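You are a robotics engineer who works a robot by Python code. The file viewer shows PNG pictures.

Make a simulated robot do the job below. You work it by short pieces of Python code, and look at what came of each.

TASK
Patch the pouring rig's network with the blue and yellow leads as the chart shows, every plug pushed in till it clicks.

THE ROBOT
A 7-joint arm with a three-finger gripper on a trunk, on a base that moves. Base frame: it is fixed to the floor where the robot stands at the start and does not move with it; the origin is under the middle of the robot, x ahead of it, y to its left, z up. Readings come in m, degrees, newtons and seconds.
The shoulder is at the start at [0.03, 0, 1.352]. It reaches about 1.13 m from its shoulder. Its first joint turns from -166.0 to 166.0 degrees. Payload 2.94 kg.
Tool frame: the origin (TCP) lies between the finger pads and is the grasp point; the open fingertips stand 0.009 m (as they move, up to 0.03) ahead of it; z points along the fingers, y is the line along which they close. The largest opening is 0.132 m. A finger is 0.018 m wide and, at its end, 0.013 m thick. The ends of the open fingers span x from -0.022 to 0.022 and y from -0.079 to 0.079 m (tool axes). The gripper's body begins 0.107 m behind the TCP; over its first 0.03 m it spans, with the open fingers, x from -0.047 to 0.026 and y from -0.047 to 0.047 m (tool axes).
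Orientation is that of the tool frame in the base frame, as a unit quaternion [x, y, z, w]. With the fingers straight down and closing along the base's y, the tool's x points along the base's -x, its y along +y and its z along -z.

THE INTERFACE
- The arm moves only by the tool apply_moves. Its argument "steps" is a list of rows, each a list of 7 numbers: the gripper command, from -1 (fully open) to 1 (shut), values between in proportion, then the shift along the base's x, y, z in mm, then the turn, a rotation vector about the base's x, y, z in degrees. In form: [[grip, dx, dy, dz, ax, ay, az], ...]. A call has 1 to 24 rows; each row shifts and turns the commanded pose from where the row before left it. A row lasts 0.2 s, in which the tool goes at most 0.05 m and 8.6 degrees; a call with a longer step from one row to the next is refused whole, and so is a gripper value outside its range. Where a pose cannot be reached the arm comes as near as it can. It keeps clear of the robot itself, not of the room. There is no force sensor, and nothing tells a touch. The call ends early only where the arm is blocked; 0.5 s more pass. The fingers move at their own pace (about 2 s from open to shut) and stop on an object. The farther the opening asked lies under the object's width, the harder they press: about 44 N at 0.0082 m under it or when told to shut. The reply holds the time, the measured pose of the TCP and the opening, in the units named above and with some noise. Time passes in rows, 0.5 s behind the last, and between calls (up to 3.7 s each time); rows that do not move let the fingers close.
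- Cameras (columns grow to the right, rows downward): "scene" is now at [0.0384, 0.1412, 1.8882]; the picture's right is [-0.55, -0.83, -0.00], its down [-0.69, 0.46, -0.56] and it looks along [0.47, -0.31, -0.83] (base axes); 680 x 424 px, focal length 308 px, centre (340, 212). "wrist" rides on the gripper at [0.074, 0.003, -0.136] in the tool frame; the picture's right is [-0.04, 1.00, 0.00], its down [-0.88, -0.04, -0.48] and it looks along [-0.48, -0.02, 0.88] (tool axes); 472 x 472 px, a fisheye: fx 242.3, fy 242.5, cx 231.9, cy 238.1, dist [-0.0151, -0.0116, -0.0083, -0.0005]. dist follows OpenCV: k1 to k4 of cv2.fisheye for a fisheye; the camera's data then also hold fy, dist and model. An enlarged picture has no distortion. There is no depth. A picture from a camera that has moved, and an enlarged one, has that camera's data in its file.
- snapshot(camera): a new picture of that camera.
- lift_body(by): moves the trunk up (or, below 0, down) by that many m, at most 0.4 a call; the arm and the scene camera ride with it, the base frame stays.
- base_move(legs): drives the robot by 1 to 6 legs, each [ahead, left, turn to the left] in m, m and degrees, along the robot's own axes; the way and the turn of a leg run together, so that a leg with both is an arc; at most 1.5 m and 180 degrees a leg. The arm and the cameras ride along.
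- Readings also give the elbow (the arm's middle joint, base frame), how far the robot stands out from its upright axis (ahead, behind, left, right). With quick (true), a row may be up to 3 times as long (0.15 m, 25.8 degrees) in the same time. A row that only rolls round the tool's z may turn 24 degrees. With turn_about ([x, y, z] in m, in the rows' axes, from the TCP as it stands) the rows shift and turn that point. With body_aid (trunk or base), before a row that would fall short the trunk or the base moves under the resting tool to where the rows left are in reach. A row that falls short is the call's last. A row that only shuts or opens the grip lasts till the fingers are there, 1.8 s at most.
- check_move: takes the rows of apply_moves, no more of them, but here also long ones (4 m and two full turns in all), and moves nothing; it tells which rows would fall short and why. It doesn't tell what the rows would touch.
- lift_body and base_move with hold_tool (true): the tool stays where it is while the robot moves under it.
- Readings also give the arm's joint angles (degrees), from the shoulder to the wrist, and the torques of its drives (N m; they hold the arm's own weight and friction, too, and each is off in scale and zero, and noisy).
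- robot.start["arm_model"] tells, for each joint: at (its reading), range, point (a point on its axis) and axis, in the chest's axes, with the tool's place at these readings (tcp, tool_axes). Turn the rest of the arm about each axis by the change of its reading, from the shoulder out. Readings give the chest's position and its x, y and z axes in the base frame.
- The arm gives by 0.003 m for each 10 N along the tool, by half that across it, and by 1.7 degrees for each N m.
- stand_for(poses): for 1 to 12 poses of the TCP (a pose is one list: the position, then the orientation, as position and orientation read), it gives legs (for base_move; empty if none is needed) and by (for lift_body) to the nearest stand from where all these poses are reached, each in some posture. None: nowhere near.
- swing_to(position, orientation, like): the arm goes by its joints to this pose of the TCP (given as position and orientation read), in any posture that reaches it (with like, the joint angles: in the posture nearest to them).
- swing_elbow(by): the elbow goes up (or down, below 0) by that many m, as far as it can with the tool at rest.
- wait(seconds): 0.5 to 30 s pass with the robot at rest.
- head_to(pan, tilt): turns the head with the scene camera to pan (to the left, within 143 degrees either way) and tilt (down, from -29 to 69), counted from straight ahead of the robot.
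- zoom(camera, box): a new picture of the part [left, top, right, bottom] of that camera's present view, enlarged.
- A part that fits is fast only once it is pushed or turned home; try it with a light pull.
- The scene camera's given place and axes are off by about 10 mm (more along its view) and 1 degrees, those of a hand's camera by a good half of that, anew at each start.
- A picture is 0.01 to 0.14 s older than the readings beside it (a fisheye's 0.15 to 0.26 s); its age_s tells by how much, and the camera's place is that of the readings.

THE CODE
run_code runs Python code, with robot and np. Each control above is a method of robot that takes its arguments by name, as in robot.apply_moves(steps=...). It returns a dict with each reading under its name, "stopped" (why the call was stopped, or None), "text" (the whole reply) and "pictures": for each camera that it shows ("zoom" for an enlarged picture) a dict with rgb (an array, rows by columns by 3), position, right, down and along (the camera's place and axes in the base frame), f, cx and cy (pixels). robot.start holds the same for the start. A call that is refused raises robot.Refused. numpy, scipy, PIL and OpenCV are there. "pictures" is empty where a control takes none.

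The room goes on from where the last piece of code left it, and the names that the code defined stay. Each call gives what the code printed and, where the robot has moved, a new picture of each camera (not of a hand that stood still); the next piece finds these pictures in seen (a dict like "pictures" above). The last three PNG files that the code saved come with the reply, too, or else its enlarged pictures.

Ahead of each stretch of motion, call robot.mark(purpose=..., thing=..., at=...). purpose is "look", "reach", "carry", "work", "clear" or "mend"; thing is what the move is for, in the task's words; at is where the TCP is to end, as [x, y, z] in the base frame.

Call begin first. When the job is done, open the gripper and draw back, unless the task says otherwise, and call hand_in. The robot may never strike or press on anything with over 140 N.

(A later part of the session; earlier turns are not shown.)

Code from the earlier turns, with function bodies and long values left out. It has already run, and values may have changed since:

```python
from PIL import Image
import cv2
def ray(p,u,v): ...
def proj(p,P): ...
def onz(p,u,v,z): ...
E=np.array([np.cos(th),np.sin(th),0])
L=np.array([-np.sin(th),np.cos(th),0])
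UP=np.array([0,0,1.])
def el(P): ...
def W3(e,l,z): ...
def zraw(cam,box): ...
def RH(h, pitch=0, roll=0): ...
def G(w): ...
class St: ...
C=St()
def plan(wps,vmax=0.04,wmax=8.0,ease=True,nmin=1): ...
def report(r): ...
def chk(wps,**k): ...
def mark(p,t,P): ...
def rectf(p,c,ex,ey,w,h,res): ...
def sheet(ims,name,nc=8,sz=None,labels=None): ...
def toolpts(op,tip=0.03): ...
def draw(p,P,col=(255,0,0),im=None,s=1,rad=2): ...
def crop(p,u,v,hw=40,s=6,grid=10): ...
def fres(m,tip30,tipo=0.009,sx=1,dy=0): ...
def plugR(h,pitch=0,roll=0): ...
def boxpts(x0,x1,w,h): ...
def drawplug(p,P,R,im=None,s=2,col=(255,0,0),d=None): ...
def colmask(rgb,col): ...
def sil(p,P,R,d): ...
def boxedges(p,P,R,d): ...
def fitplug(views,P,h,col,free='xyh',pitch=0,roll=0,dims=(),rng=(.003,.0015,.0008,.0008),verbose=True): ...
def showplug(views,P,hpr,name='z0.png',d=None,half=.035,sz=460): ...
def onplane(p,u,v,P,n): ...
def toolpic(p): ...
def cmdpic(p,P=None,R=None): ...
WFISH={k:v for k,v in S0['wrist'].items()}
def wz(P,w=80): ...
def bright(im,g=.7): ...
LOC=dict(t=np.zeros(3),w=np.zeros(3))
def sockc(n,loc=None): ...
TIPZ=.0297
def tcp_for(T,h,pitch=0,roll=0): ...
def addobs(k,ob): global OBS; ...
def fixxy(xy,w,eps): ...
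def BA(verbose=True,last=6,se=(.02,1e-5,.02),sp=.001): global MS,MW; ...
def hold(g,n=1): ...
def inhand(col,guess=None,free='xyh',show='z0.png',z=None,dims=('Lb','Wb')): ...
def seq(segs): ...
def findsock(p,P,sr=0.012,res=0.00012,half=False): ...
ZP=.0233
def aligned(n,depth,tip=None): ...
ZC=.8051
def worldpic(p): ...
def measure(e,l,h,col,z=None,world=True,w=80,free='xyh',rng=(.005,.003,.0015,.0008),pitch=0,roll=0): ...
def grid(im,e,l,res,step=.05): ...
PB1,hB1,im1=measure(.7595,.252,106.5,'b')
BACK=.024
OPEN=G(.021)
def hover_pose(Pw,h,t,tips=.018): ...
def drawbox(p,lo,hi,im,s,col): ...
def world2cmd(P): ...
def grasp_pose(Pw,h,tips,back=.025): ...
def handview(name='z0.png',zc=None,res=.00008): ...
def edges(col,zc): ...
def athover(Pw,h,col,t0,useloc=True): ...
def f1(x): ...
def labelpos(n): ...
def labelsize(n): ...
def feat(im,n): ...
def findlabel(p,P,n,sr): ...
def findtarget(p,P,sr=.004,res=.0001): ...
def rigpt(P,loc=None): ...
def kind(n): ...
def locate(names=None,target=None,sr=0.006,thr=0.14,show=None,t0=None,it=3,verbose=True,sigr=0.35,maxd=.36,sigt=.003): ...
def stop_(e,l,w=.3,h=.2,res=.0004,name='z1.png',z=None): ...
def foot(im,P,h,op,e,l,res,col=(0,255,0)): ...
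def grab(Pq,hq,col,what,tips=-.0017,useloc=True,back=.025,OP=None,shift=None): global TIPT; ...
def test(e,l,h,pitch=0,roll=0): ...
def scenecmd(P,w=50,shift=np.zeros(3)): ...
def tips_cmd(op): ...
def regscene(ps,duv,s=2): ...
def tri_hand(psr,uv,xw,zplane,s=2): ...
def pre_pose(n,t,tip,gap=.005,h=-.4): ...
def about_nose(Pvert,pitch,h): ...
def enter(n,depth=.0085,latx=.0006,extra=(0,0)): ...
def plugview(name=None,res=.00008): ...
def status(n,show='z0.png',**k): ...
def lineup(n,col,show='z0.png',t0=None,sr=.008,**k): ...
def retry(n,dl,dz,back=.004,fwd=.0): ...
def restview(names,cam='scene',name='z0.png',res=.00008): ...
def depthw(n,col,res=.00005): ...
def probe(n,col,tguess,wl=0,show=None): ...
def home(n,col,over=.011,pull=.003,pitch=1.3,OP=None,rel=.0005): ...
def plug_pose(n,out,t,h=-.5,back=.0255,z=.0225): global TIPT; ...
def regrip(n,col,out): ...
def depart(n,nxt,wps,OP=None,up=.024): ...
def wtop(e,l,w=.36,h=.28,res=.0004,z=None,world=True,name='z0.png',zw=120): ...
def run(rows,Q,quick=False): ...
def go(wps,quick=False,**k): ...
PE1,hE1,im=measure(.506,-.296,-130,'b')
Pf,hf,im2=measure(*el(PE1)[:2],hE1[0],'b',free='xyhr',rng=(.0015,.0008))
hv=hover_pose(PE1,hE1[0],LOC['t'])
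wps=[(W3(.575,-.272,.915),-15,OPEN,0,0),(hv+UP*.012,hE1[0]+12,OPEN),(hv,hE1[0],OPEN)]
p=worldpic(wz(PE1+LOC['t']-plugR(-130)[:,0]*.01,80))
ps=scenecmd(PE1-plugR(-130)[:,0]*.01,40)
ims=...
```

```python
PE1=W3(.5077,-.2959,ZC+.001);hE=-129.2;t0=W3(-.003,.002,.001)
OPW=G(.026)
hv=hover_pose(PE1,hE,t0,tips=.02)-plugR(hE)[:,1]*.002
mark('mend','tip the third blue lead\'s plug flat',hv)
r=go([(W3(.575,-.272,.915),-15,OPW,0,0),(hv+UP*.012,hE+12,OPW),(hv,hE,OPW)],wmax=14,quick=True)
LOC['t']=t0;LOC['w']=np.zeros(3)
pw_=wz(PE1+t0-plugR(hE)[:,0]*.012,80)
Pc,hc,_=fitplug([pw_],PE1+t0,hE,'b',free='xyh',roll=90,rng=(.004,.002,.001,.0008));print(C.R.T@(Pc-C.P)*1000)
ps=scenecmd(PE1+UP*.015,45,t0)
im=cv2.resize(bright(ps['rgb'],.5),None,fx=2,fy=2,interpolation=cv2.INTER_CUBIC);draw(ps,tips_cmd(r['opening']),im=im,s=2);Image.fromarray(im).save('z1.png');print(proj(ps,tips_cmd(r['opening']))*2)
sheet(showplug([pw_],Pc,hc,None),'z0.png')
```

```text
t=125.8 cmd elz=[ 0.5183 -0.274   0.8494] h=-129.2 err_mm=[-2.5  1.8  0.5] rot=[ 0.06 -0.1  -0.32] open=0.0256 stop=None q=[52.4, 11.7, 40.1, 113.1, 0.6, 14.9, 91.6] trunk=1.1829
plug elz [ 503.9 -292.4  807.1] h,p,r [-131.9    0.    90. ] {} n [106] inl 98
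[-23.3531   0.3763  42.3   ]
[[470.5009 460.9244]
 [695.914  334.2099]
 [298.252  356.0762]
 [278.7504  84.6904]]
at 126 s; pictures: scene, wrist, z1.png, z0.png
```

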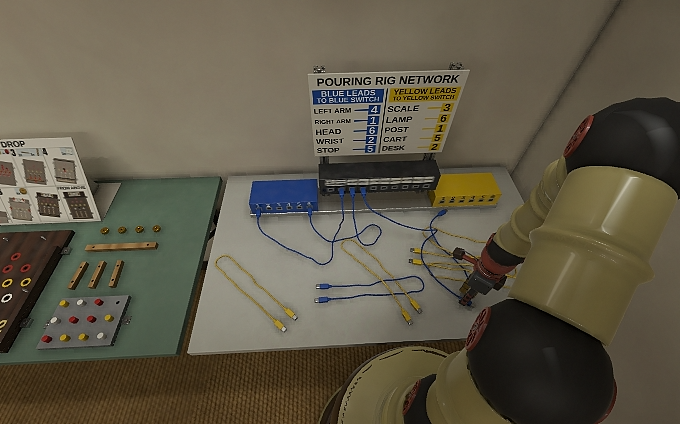

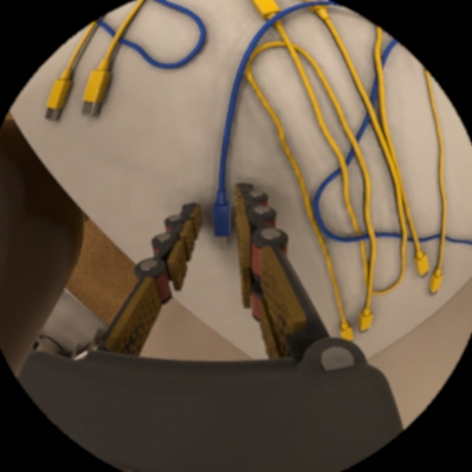

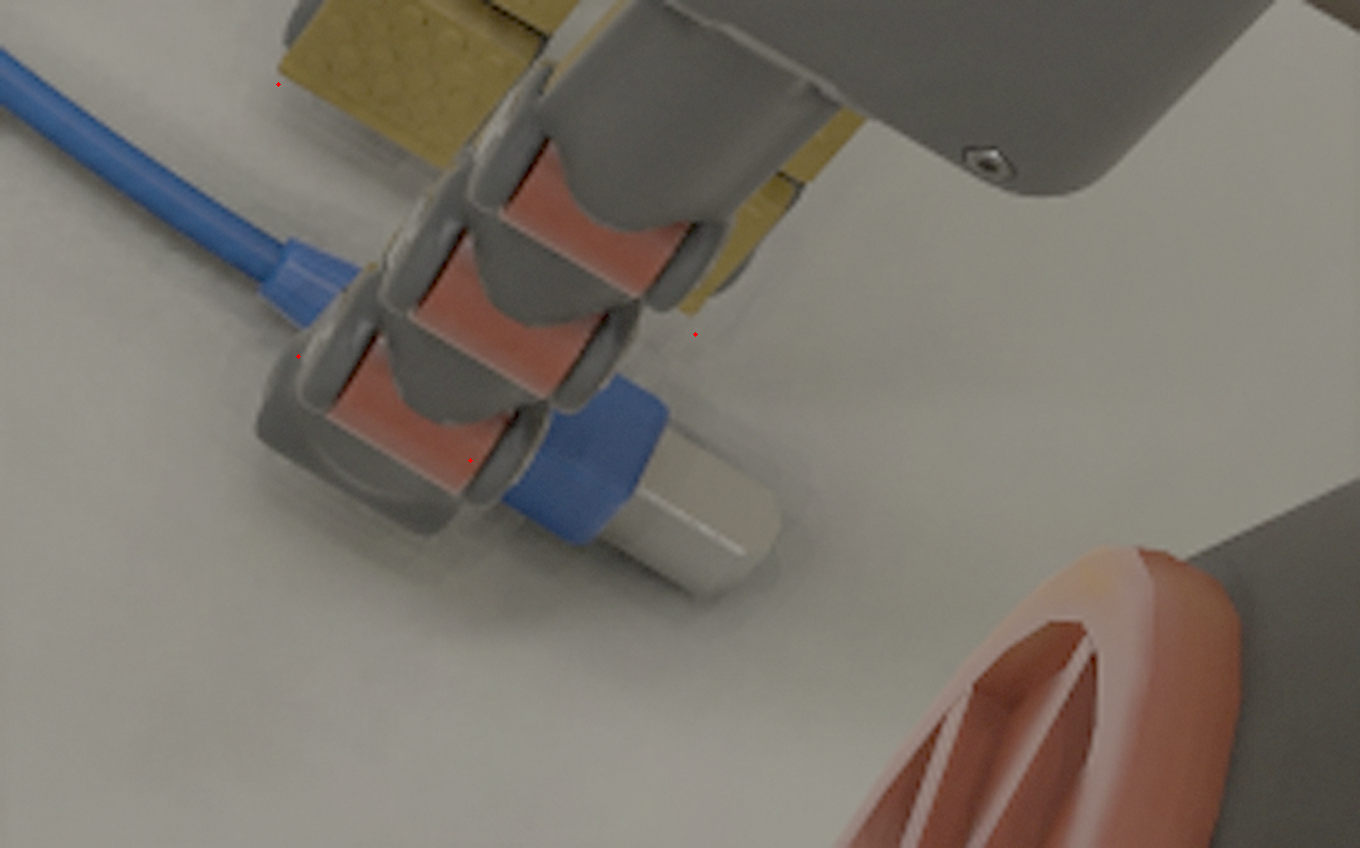

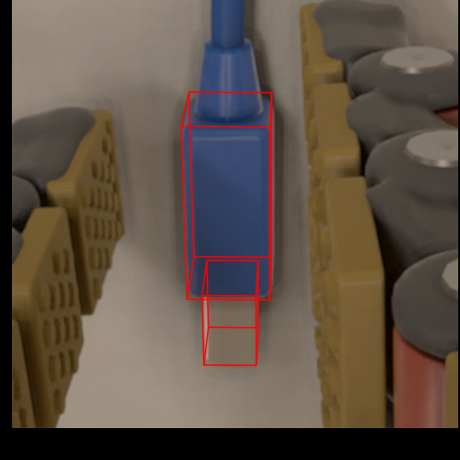

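```python
psr=regscene(ps,(-2,-15));print(el(psr['position']-ps['position'])*1000)
Pc,hc,_=fitplug([pw_,psr],Pc,hc[0],'b',free='xyzh',roll=90,rng=(.002,.001,.0008));print(C.R.T@(Pc-C.P)*1000)
sheet(showplug([pw_,psr],Pc,hc,None),'z0.png')
```

```text
[-1.1709 -0.1368 -0.8808]
plug elz [ 502.6 -293.5  803.9] h,p,r [-131.7    0.    90. ] {} n [106, 21] inl 114
[-25.0268   0.179   45.4948]
at 126 s; pictures: z0.png
```

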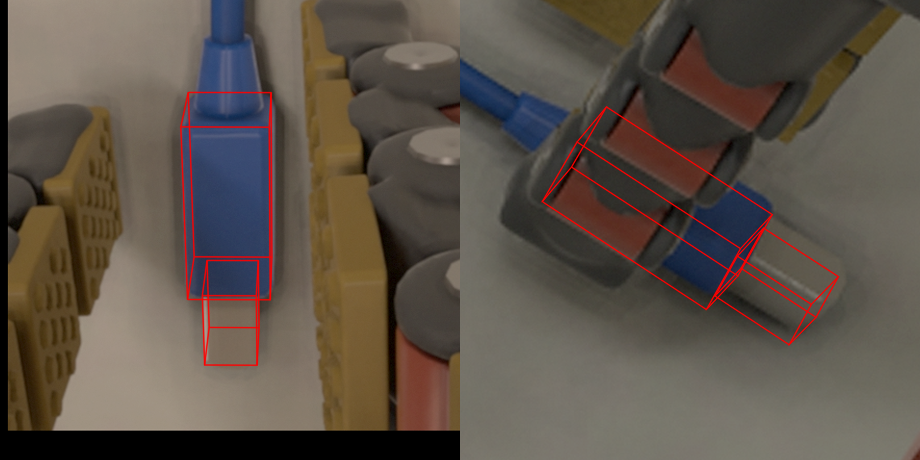

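```python
for uv in[(645,491),(743,555)]:
    o,d=ray(psr,uv[0]/2,uv[1]/2);o=C.R.T@(o-C.P);d=C.R.T@d
    y=-.0035+(0.0004 if uv[0]>700 else 0);X=o+d*(y-o[1])/d[1];print(X*1000,d,'centre z',X[2]*1000+5.65)
```

```text
[-25.5598  -3.5     35.2176] [-0.1145  0.4843  0.8674] centre z 40.867621309901246
[-36.0505  -3.1     36.7394] [-0.1243  0.4834  0.8665] centre z 42.38939282998284
at 126 s; pictures: none, as the robot has not moved
```

```python
def flickpath(Pc,h,ztab,side,op,pts,back=.024):
    ax=plugR(h);out=[]
    for u,z in pts:
        P=Pc-ax[:,0]*back+ax[:,1]*side*(.0061-u/1000-op/2);P[2]=ztab+.0294+z/1000;out.append(P)
    return out
Pc=W3(.5039,-.2924,.8074);hF=-131.5
pts=flickpath(Pc,hF,.8003,1,.0256,[(-6,12),(-5,6),(-2.5,8),(0,10.5),(3.1,13.3),(6.9,15.3),(11,16.3),(17,16)])
r=seq([('go',[(pts[0],hF,OPW),(pts[1],hF,OPW)],dict(vmax=.007)),('go',[(P,hF,OPW) for P in pts[2:]],dict(vmax=.004))])
p=wz(Pc-plugR(hF)[:,1]*.010-plugR(hF)[:,0]*.012,90);ps=scenecmd(PE1+UP*.008,45,t0)
Image.fromarray(bright(p['rgb'])).save('z0.png');Image.fromarray(bright(ps['rgb'],.5)).save('z1.png')
```

```text
t=128.1 cmd elz=[ 0.5021 -0.2587  0.8457] h=-131.5 err_mm=[-2.7  0.6  0.5] rot=[0.   0.   0.05] open=0.0256 stop=None q=[52.1, 10.2, 41.4, 115.7, 0.6, 12.5, 93.9] trunk=1.1829
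at 128 s; pictures: scene, wrist, z0.png, z1.png
```

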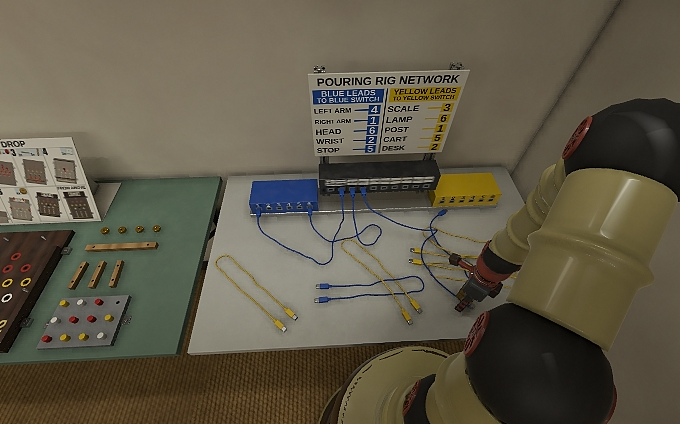

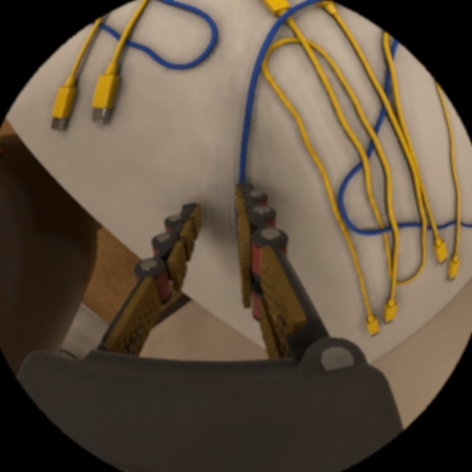

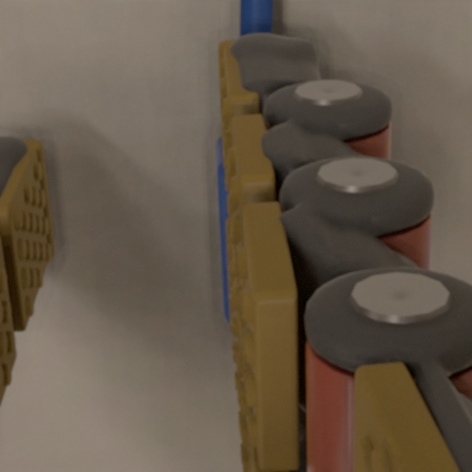

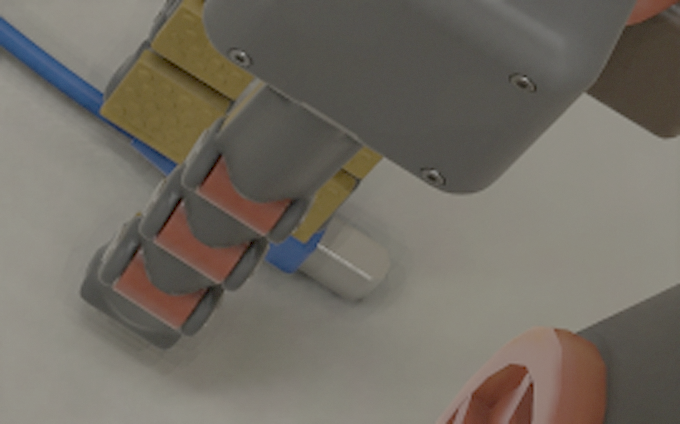

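```python
ed=[C.R.T@(onz(p,u,v,.8003+.013)-C.P) for u,v in[(218,145),(225,318)]];print(np.array(ed)*1000)
yc=np.mean([e_[1] for e_ in ed])+.0061
Pc2=C.P+C.R@np.array([ed[1][0]-.0003,yc,0]);Pc2[2]=.8074;print(el(Pc2),C.R.T@(Pc2-C.P))
ax=plugR(hF);OPR=G(.010)
def rollpt(Pc,h,ztab,side,u,z,op=.010,back=.019):
    # side=+1: roll toward +y (fingers press), -1: toward -y (thumb presses); u: travel of the pressing pad past the plug's centre
    ax=plugR(h);P=Pc-ax[:,0]*back+ax[:,1]*side*(u/1000-op/2);P[2]=ztab+.0296+z/1000;return P
w=lambda u,z:(rollpt(Pc2,hF,.8003,-1,u,z),hF,OPR)
r=seq([('go',[(C.P+UP*.003,hF,OPW),w(-1,19)],dict(vmax=.008)),('rest',2),('go',[w(-1,12)],dict(vmax=.004)),('go',[w(4,13),w(9,13),w(15,13.2),w(21,14.5)],dict(vmax=.004))])
p=wz(Pc2-ax[:,1]*.013-ax[:,0]*.012,90);ps=scenecmd(PE1+UP*.008-ax[:,1]*.012,45,t0)
Image.fromarray(bright(p['rgb'])).save('z0.png');Image.fromarray(bright(ps['rgb'],.5)).save('z1.png')
```

```text
[[  5.7859  11.8677  32.4   ]
 [-22.5236  11.8992  32.4   ]]
[ 0.5004 -0.2877  0.8074] [-0.0228  0.018   0.0383]
t=131.6 cmd elz=[ 0.501  -0.2629  0.8444] h=-131.5 err_mm=[-0.8  1.3 -0.2] rot=[0.19 0.12 0.16] open=0.0104 stop=None q=[52.6, 10.7, 41.4, 115.1, 0.5, 12.9, 93.4] trunk=1.1829
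at 132 s; pictures: scene, wrist, z0.png, z1.png
```

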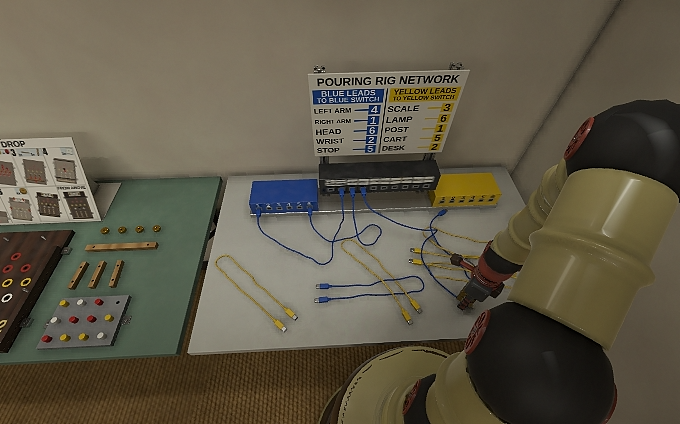

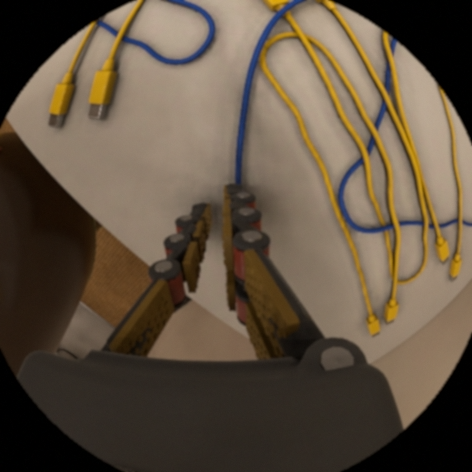

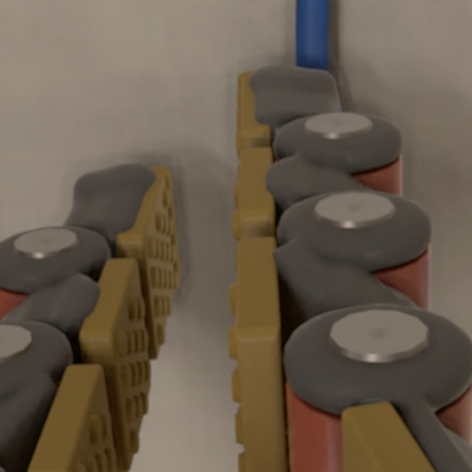

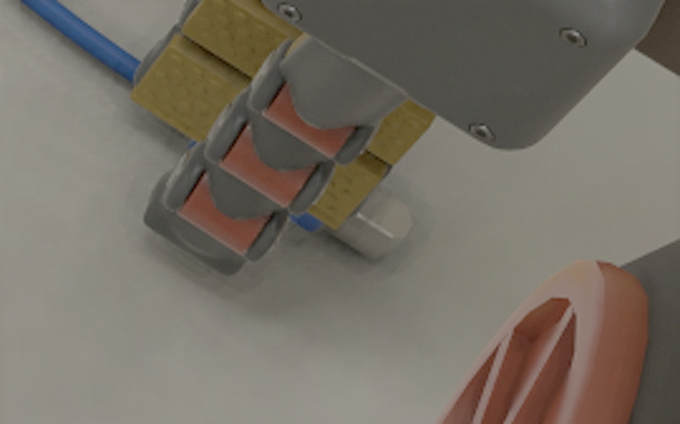

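```python
yc=(C.R.T@(onz(p,313,50,.8003+.007)-C.P))[1];print(yc)
Pc3=Pc2.copy();Pc3=Pc3+ax[:,1]*(yc-(C.R.T@(Pc2-C.P))[1]);print(el(Pc3))
w=lambda u,z:(rollpt(Pc3,hF,.8003,1,u,z),hF,OPR)
def peek(tag):
    p=wz(C.P+C.R@[-.012,0,.035],80);ps=scenecmd(C.P+C.R@[-.015,0,.03]-t0,30,t0)
    return np.hstack([bright(p['rgb'])[24:448],bright(ps['rgb'],.5)[:,100:580]])
r=seq([('go',[(C.P+UP*.003,hF,OPR),w(0,17)],dict(vmax=.005)),('go',[w(0,11)],dict(vmax=.004))]);print(r['joint torques']);a=peek(0)
r=go([w(7,12)],vmax=.003);print(r['joint torques']);b=peek(1)
Image.fromarray(np.vstack([a,b])).save('z0.png')
```

```text
0.015303007474786927
[ 0.4999 -0.2873  0.8074]
t=133.1 cmd elz=[ 0.5087 -0.2697  0.8409] h=-131.5 err_mm=[-1.   0.5  2.3] rot=[0.19 0.12 0.16] open=0.0101 stop=None q=[52.7, 11.7, 41.1, 113.6, 0.4, 13.6, 93.5] trunk=1.183
[1.31, -16.74, -15.09, -4.33, -0.04, -0.05, 0.07]
t=134.1 cmd elz=[ 0.514  -0.2744  0.8419] h=-131.5 err_mm=[-1.9  2.   1.7] rot=[0.23 0.28 0.16] open=0.0106 stop=None q=[52.8, 12.3, 40.7, 112.8, 0.3, 14.3, 93.4] trunk=1.1829
[-0.03, -18.05, -17.01, -4.62, 0.02, 0.14, 0.09]
at 134 s; pictures: scene, wrist, z0.png
```

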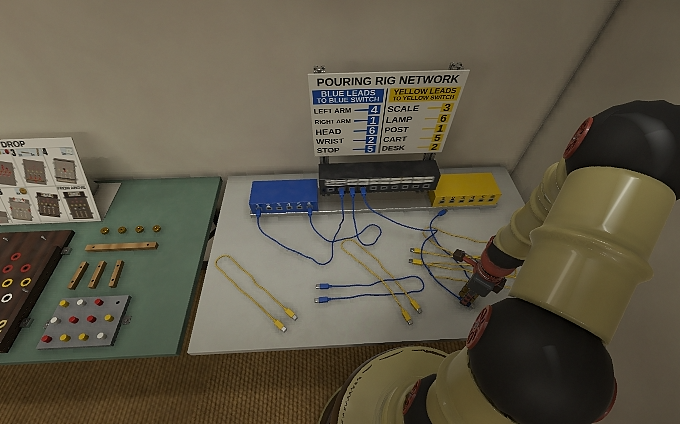

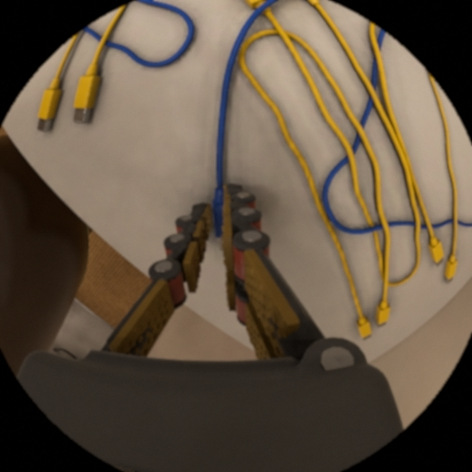

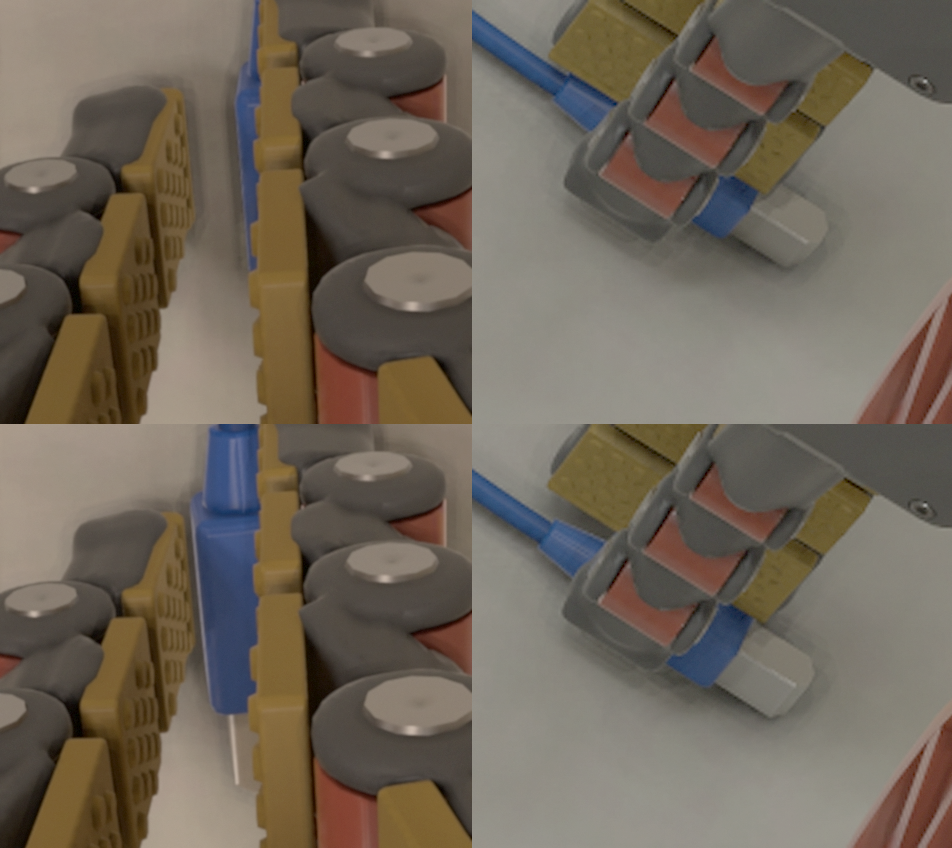

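```python
pw_=wz(C.P+C.R@[-.012,0,.035],80)
ims=[]
for ro,y in[(90,.003),(75,.004),(60,.005),(45,.005)]:
    P=C.P+C.R@[-.0185,y,0];P[2]=.8003-.001+(.0061*abs(np.cos(np.radians(ro)))+.0071*abs(np.sin(np.radians(ro))))
    ims+=showplug([pw_],P,(hF,0,ro),None,half=.03,sz=480)
sheet(ims,'z0.png',nc=2)
Image.fromarray(cv2.resize(bright(pw_['rgb'],.6)[60:420,110:350],None,fx=2.5,fy=2.5,interpolation=cv2.INTER_CUBIC)).save('z1.png')
```

```text
at 134 s; pictures: z0.png, z1.png
```

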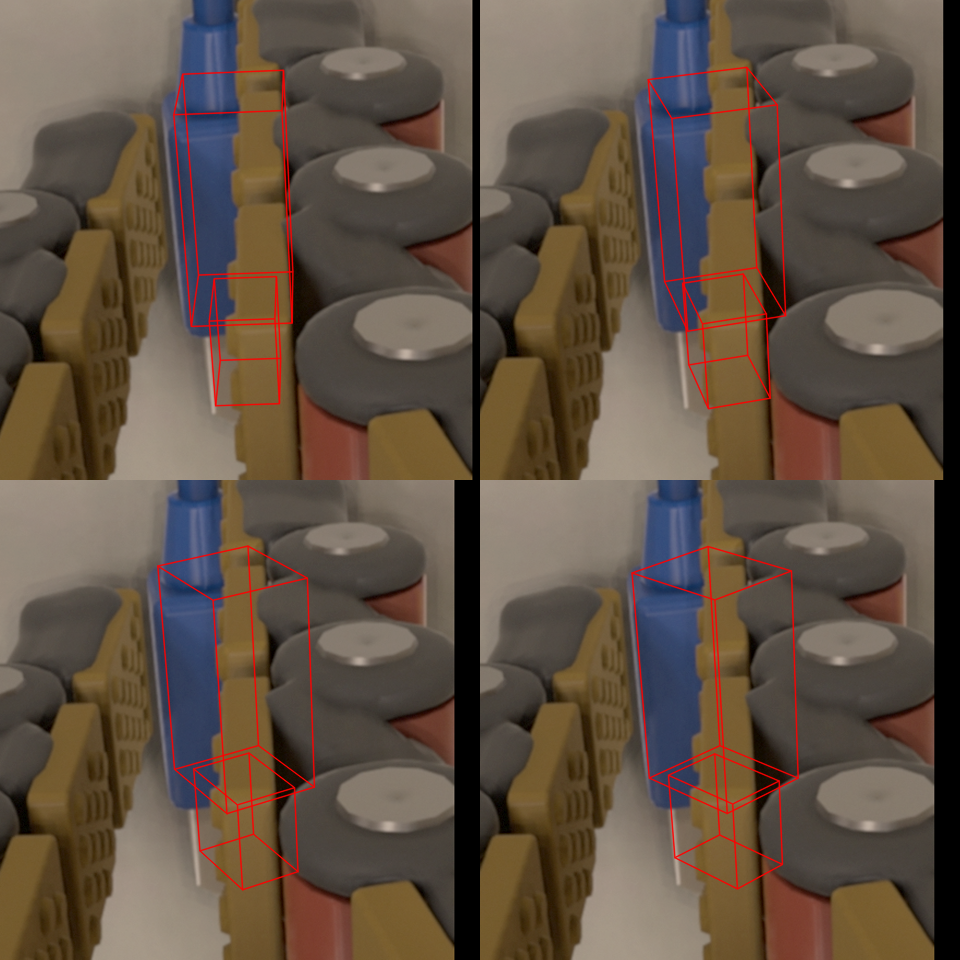

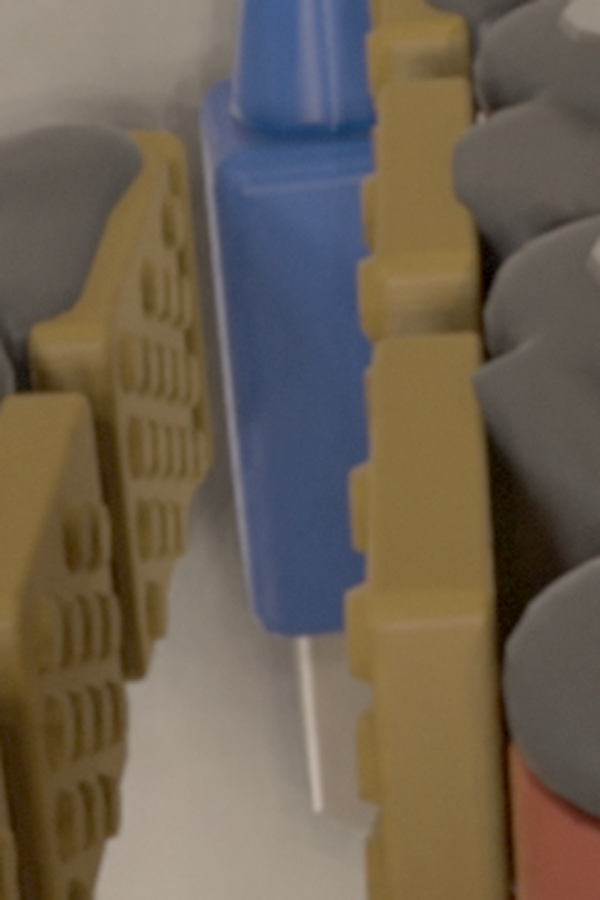

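```python
OP24=G(.024);Pb=C.P.copy();z0=.8003+.0296
def pt(dy,z): P=Pb+ax[:,1]*dy/1000;P[2]=z0+z/1000;return (P,hF,OP24)
r=seq([('go',[pt(0,10.8)]),('rest',3),('go',[pt(2.5,9.5),pt(5,7.3),pt(7.3,4.5)],dict(vmax=.003))]);print(r['joint torques'])
Image.fromarray(peek(0)).save('z0.png')
```

```text
t=136.3 cmd elz=[ 0.5194 -0.2792  0.8344] h=-131.5 err_mm=[-1.2  0.3  0.3] rot=[0.23 0.28 0.05] open=0.0244 stop=None q=[52.9, 13.8, 40.8, 111.3, 0.2, 14.2, 93.5] trunk=1.1829
[-0.19, -19.4, -17.84, -5.0, -0.05, 0.05, 0.09]
at 136 s; pictures: scene, wrist, z0.png
```

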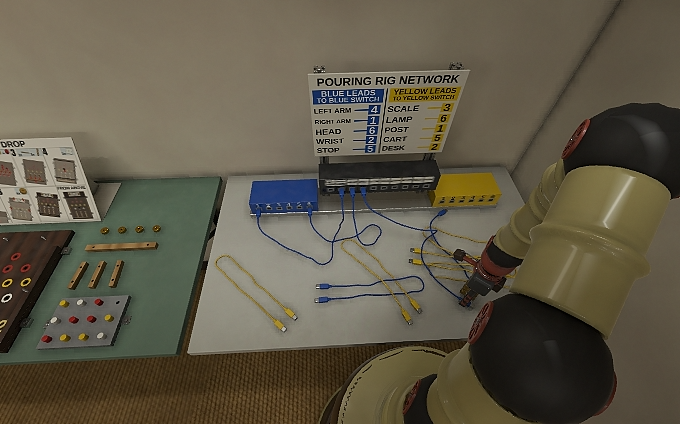

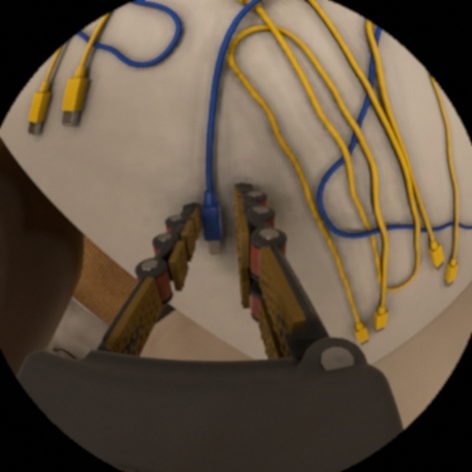

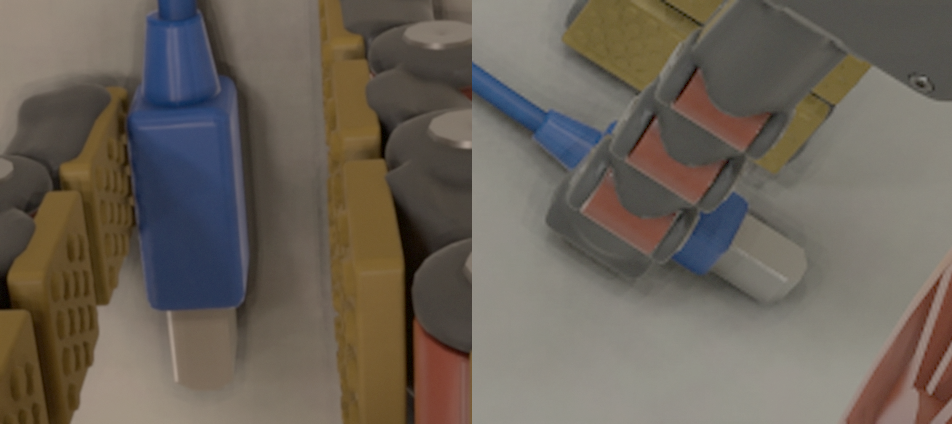

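```python
pw_=wz(C.P+C.R@[-.012,0,.03],80);P=C.P+C.R@[-.019,-.0055,0];P[2]=.8062
Pc4,hc4,_=fitplug([pw_],P,hF,'b',free='xyh',roll=90,rng=(.002,.001,.0008));yt=(C.R.T@(Pc4-C.P));print(yt*1000)
gap=(yt[1]-.0061+.0122)*1000;print('gap',gap)
Pb=C.P+ax[:,1]*(gap+.3)/1000
r=go([pt(1.5,8.3),pt(3.3,11.0),pt(6.3,13.1),pt(10.3,14.1)],vmax=.003,ease=False);print(r['joint torques'])
Image.fromarray(peek(0)).save('z0.png')
```

```text
plug elz [ 502.7 -289.7  806.2] h,p,r [-131.6    0.    90. ] {} n [93] inl 71
[-18.9507  -5.6105  28.2   ]
gap 0.4894734257455194
t=137.9 cmd elz=[ 0.5277 -0.2865  0.844 ] h=-131.5 err_mm=[-0.6  0.5  0.6] rot=[0.23 0.28 0.16] open=0.0244 stop=None q=[53.0, 13.7, 39.8, 110.5, 0.2, 16.2, 93.3] trunk=1.1829
[0.01, -19.7, -17.83, -5.3, 0.06, 0.05, 0.08]
at 138 s; pictures: scene, wrist, z0.png
```

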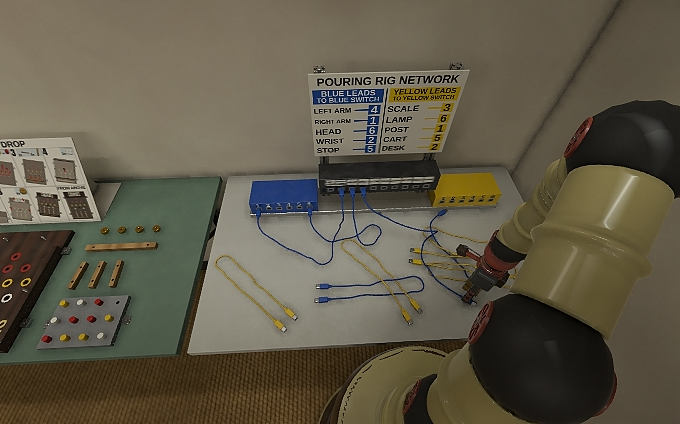

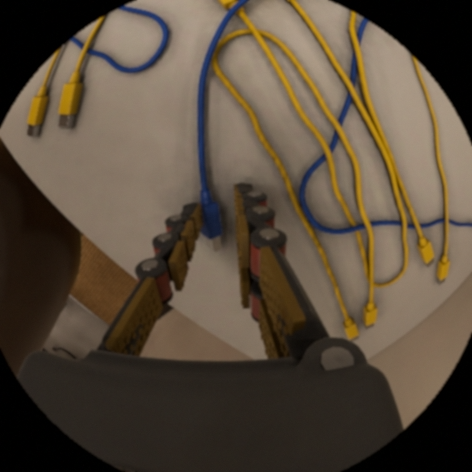

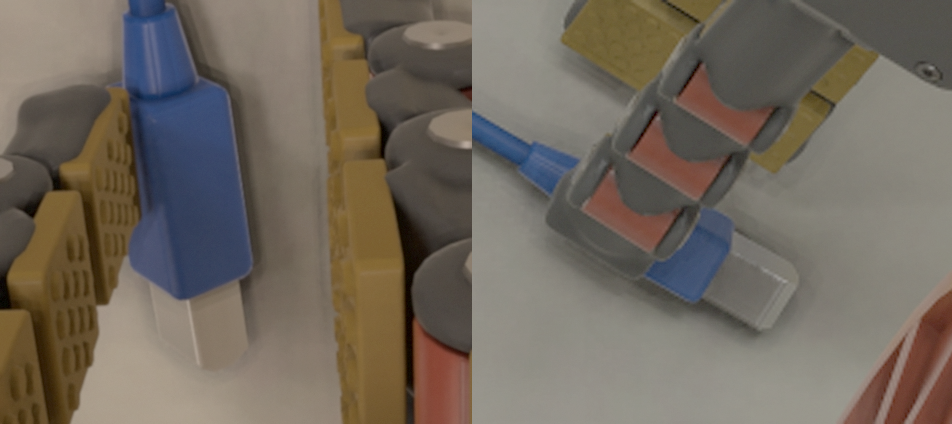

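```python
r=go([pt(13.5,14.4),pt(17,14.0),pt(20,13.0)],vmax=.003,ease=False);print(r['joint torques'])
Image.fromarray(peek(0)).save('z0.png')
```

```text
t=139.3 cmd elz=[ 0.535  -0.293   0.8429] h=-131.5 err_mm=[-1.4  1.1  0.9] rot=[0.17 0.38 0.05] open=0.0244 stop=None q=[53.0, 14.7, 39.4, 109.1, 0.2, 17.0, 93.3] trunk=1.1829
[0.73, -20.58, -17.76, -5.04, 0.06, -0.04, 0.02]
at 140 s; pictures: scene, wrist, z0.png
```

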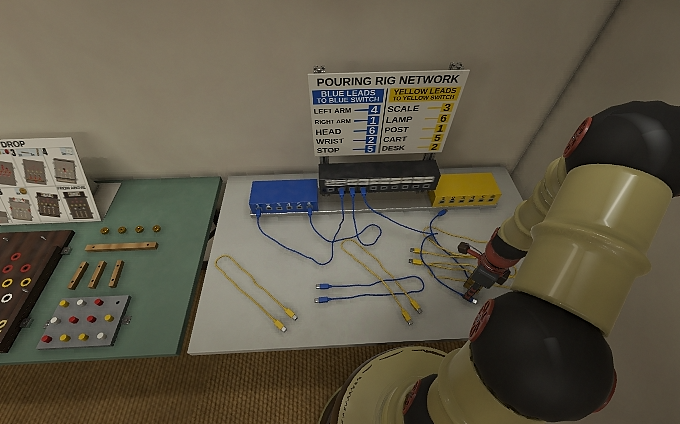

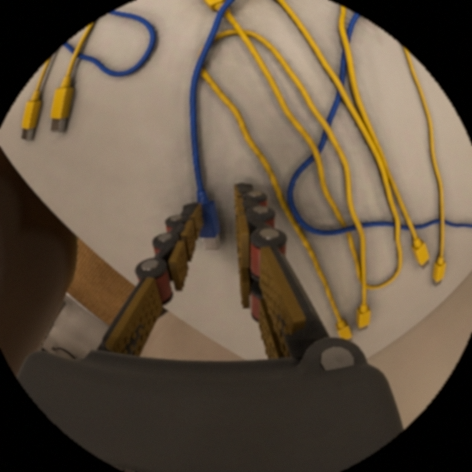

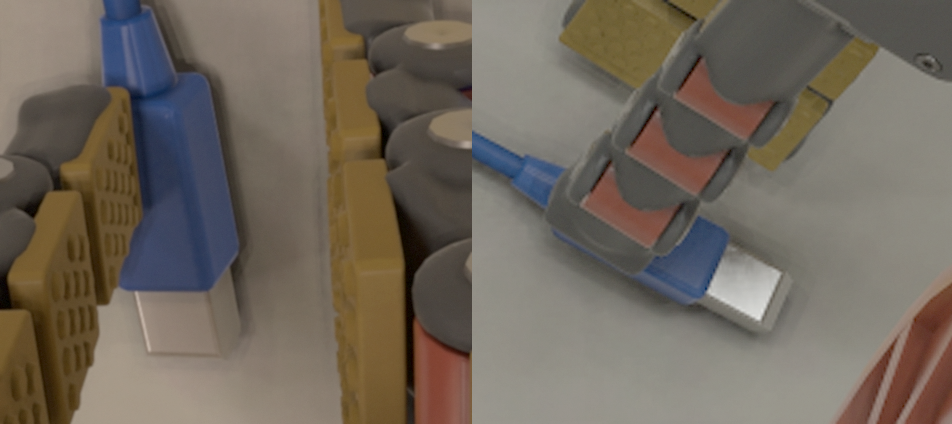

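```python
import inspect
print(el(C.P), C.h, C.g, C.pitch, C.roll)
peek(0)
```

```text
[ 0.535  -0.293   0.8429] -131.5 0.6363636363636364 0.0 0.0
at 140 s; pictures: 1325_zoom.png, 1327_zoom.png
```

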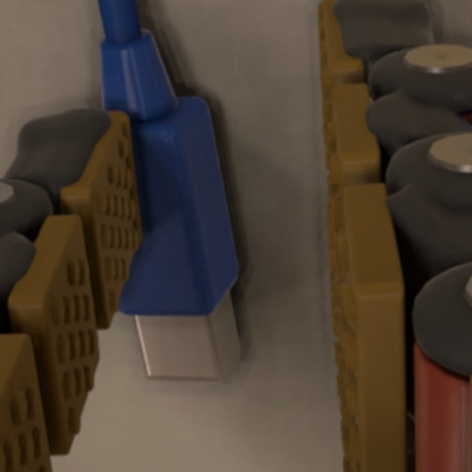

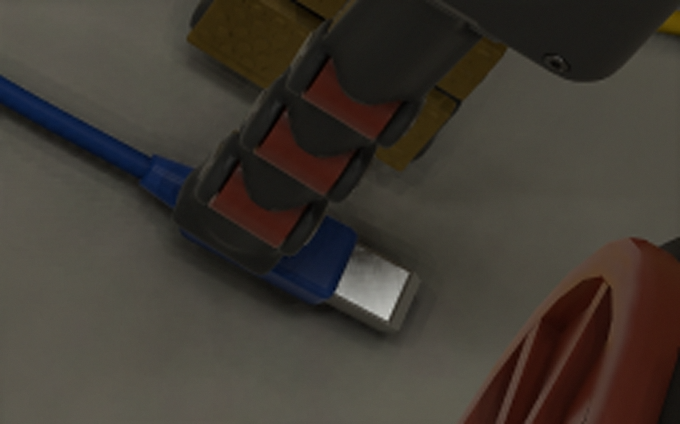

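```python
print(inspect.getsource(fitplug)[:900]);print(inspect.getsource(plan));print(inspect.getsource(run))
print(t0,z0,LOC['t'],BACK,ZP,TIPZ)
Pg=C.P+C.R@[-.019,-.008,0];Pg[2]=z0-ZP+.002 if False else C.P[2]-(C.P[2]-z0)-ZP+.002
print(el(Pg))
p=wz(C.P+C.R@[-.012,-.005,.035],60)
for r0 in (-20,20):
    Pq,hq,_=fitplug([p],Pg,hF+5,'b',free='xyhr',roll=r0,rng=(.003,.0015,.0008))
    print(np.round(C.R.T@(Pq-C.P)*1000,1))
    globals()['im%d'%(r0>0)]=showplug([p],Pq,hq,None,sz=460)[0]
sheet([im0,im1],'z0.png')
wtop(.6,-.25,w=.5,h=.4,res=.0006,name='z1.png');
```

```text
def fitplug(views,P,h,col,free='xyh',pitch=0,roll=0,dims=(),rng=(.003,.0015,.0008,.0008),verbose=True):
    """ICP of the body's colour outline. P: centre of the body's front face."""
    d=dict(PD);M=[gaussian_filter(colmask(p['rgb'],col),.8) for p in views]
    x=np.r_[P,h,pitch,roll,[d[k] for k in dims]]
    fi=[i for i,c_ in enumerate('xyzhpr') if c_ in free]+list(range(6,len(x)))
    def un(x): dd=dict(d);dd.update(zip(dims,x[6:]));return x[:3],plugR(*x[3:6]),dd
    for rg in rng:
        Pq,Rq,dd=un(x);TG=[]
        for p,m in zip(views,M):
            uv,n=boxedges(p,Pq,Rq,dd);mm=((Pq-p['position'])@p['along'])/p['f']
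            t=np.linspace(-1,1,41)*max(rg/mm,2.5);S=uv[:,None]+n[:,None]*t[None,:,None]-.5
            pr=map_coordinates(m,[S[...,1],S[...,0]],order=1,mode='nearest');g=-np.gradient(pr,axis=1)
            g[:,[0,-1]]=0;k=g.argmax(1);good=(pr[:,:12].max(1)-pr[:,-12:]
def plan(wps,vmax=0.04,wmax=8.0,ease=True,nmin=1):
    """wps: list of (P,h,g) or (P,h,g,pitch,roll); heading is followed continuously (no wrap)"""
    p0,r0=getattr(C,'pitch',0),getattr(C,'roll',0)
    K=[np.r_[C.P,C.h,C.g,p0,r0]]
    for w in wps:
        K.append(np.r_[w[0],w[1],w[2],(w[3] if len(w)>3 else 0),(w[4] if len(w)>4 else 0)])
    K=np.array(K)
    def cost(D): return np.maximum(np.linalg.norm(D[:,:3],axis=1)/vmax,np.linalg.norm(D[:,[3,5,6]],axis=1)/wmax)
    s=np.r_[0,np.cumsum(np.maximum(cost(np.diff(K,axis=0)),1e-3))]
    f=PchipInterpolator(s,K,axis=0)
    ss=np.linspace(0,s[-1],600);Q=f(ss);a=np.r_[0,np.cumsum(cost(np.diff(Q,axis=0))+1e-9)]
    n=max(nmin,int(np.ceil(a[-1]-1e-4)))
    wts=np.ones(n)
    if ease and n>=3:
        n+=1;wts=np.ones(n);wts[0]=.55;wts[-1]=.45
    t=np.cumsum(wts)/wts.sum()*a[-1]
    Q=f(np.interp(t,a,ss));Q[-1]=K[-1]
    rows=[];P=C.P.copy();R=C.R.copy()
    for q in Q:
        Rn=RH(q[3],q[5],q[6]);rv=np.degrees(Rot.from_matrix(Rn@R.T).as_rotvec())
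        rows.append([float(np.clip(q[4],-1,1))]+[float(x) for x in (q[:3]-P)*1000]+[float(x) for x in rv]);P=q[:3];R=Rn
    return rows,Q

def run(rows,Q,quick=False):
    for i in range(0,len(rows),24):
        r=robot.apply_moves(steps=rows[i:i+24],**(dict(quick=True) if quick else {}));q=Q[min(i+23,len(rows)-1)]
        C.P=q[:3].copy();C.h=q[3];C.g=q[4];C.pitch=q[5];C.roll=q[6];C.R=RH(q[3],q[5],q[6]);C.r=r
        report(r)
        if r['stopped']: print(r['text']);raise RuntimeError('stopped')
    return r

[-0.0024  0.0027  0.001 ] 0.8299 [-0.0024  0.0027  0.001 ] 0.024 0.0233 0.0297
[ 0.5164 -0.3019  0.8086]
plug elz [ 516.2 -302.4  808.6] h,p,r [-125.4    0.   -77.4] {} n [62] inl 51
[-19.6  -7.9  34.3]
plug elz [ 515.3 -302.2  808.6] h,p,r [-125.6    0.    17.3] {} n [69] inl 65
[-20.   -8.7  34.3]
at 140 s; pictures: z0.png, z1.png
```

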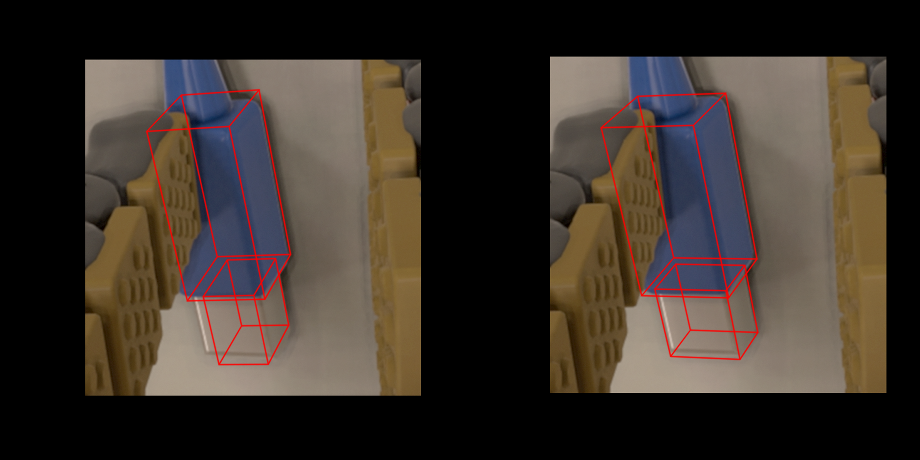

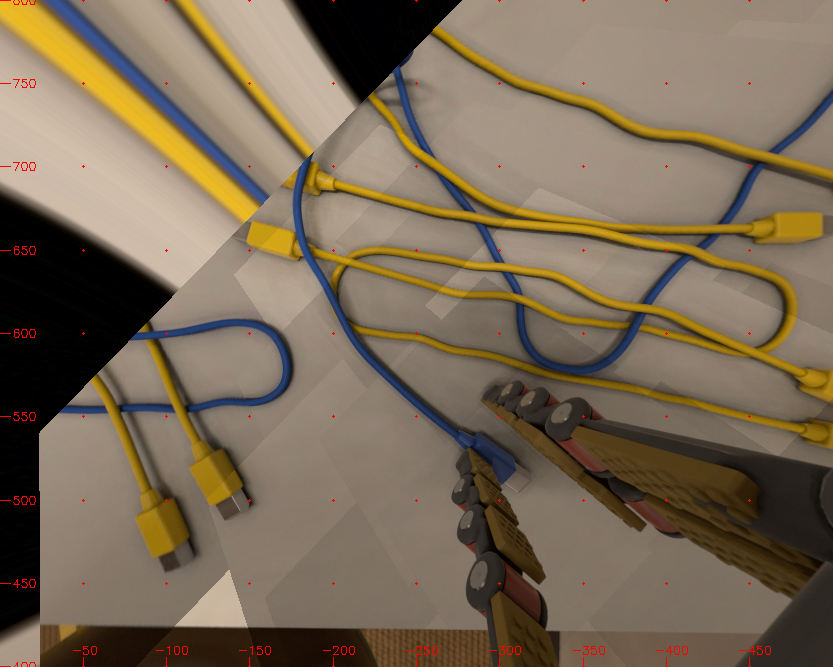

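```python
Pa=C.P.copy()
P1=Pa+ax[:,1]*.001-UP*.0028;P2=Pa+ax[:,1]*.001+UP*.0015
mark('mend','lay blue plug flat',P2)
go([(P1,hF,OP24)],vmax=.003)
a=peek(0)
go([(P2,hF,OP24)],vmax=.003)
b=peek(0)
Image.fromarray(np.vstack([a,b])).save('z0.png')
```

```text
t=140.1 cmd elz=[ 0.5358 -0.2936  0.8401] h=-131.5 err_mm=[-1.9  2.   2. ] rot=[0.23 0.28 0.16] open=0.0244 stop=None q=[53.1, 14.9, 39.5, 108.9, 0.3, 16.9, 93.1] trunk=1.1829
t=141.1 cmd elz=[ 0.5358 -0.2936  0.8444] h=-131.5 err_mm=[-1.3  1.9 -0.7] rot=[0.23 0.28 0.16] open=0.0244 stop=None q=[53.0, 14.6, 39.3, 109.2, 0.2, 17.1, 93.3] trunk=1.1829
at 141 s; pictures: scene, wrist, z0.png
```

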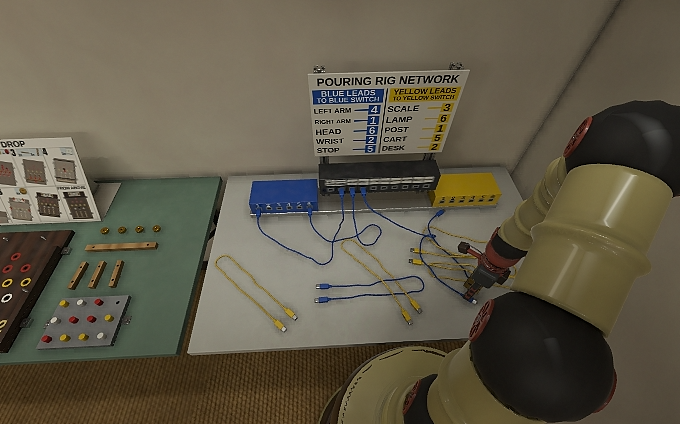

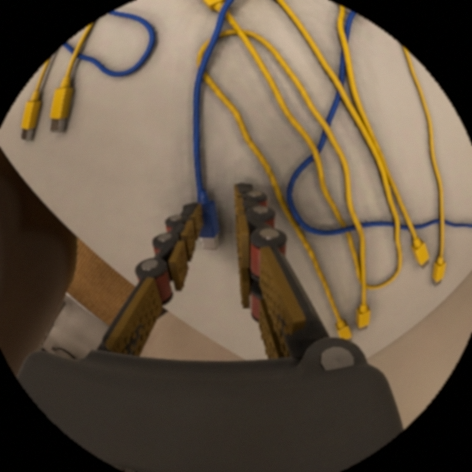

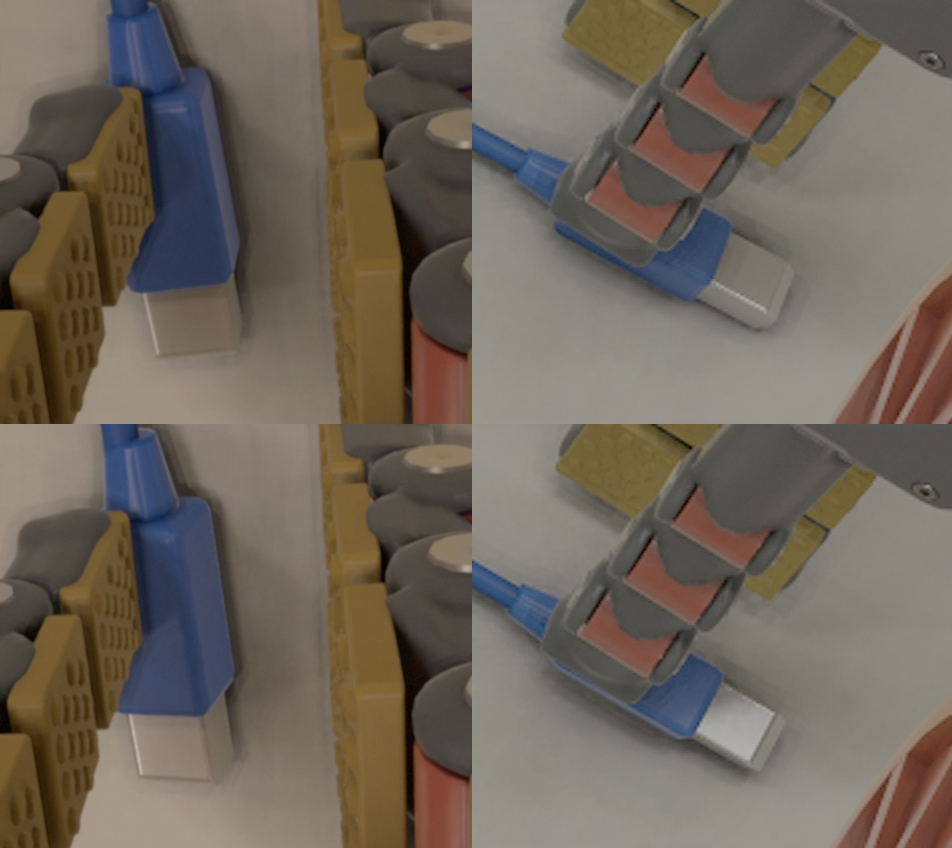

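```python
a=zraw('scene',[340,170,453,240])['rgb'];b=zraw('scene',[390,200,503,270])['rgb']
Image.fromarray(np.vstack([bright(a),bright(b)])).save('z0.png')
stop_(.66,.05,w=.9,h=.48,res=.0008,name='z1.png');
```

```text
at 141 s; pictures: z0.png, z1.png
```

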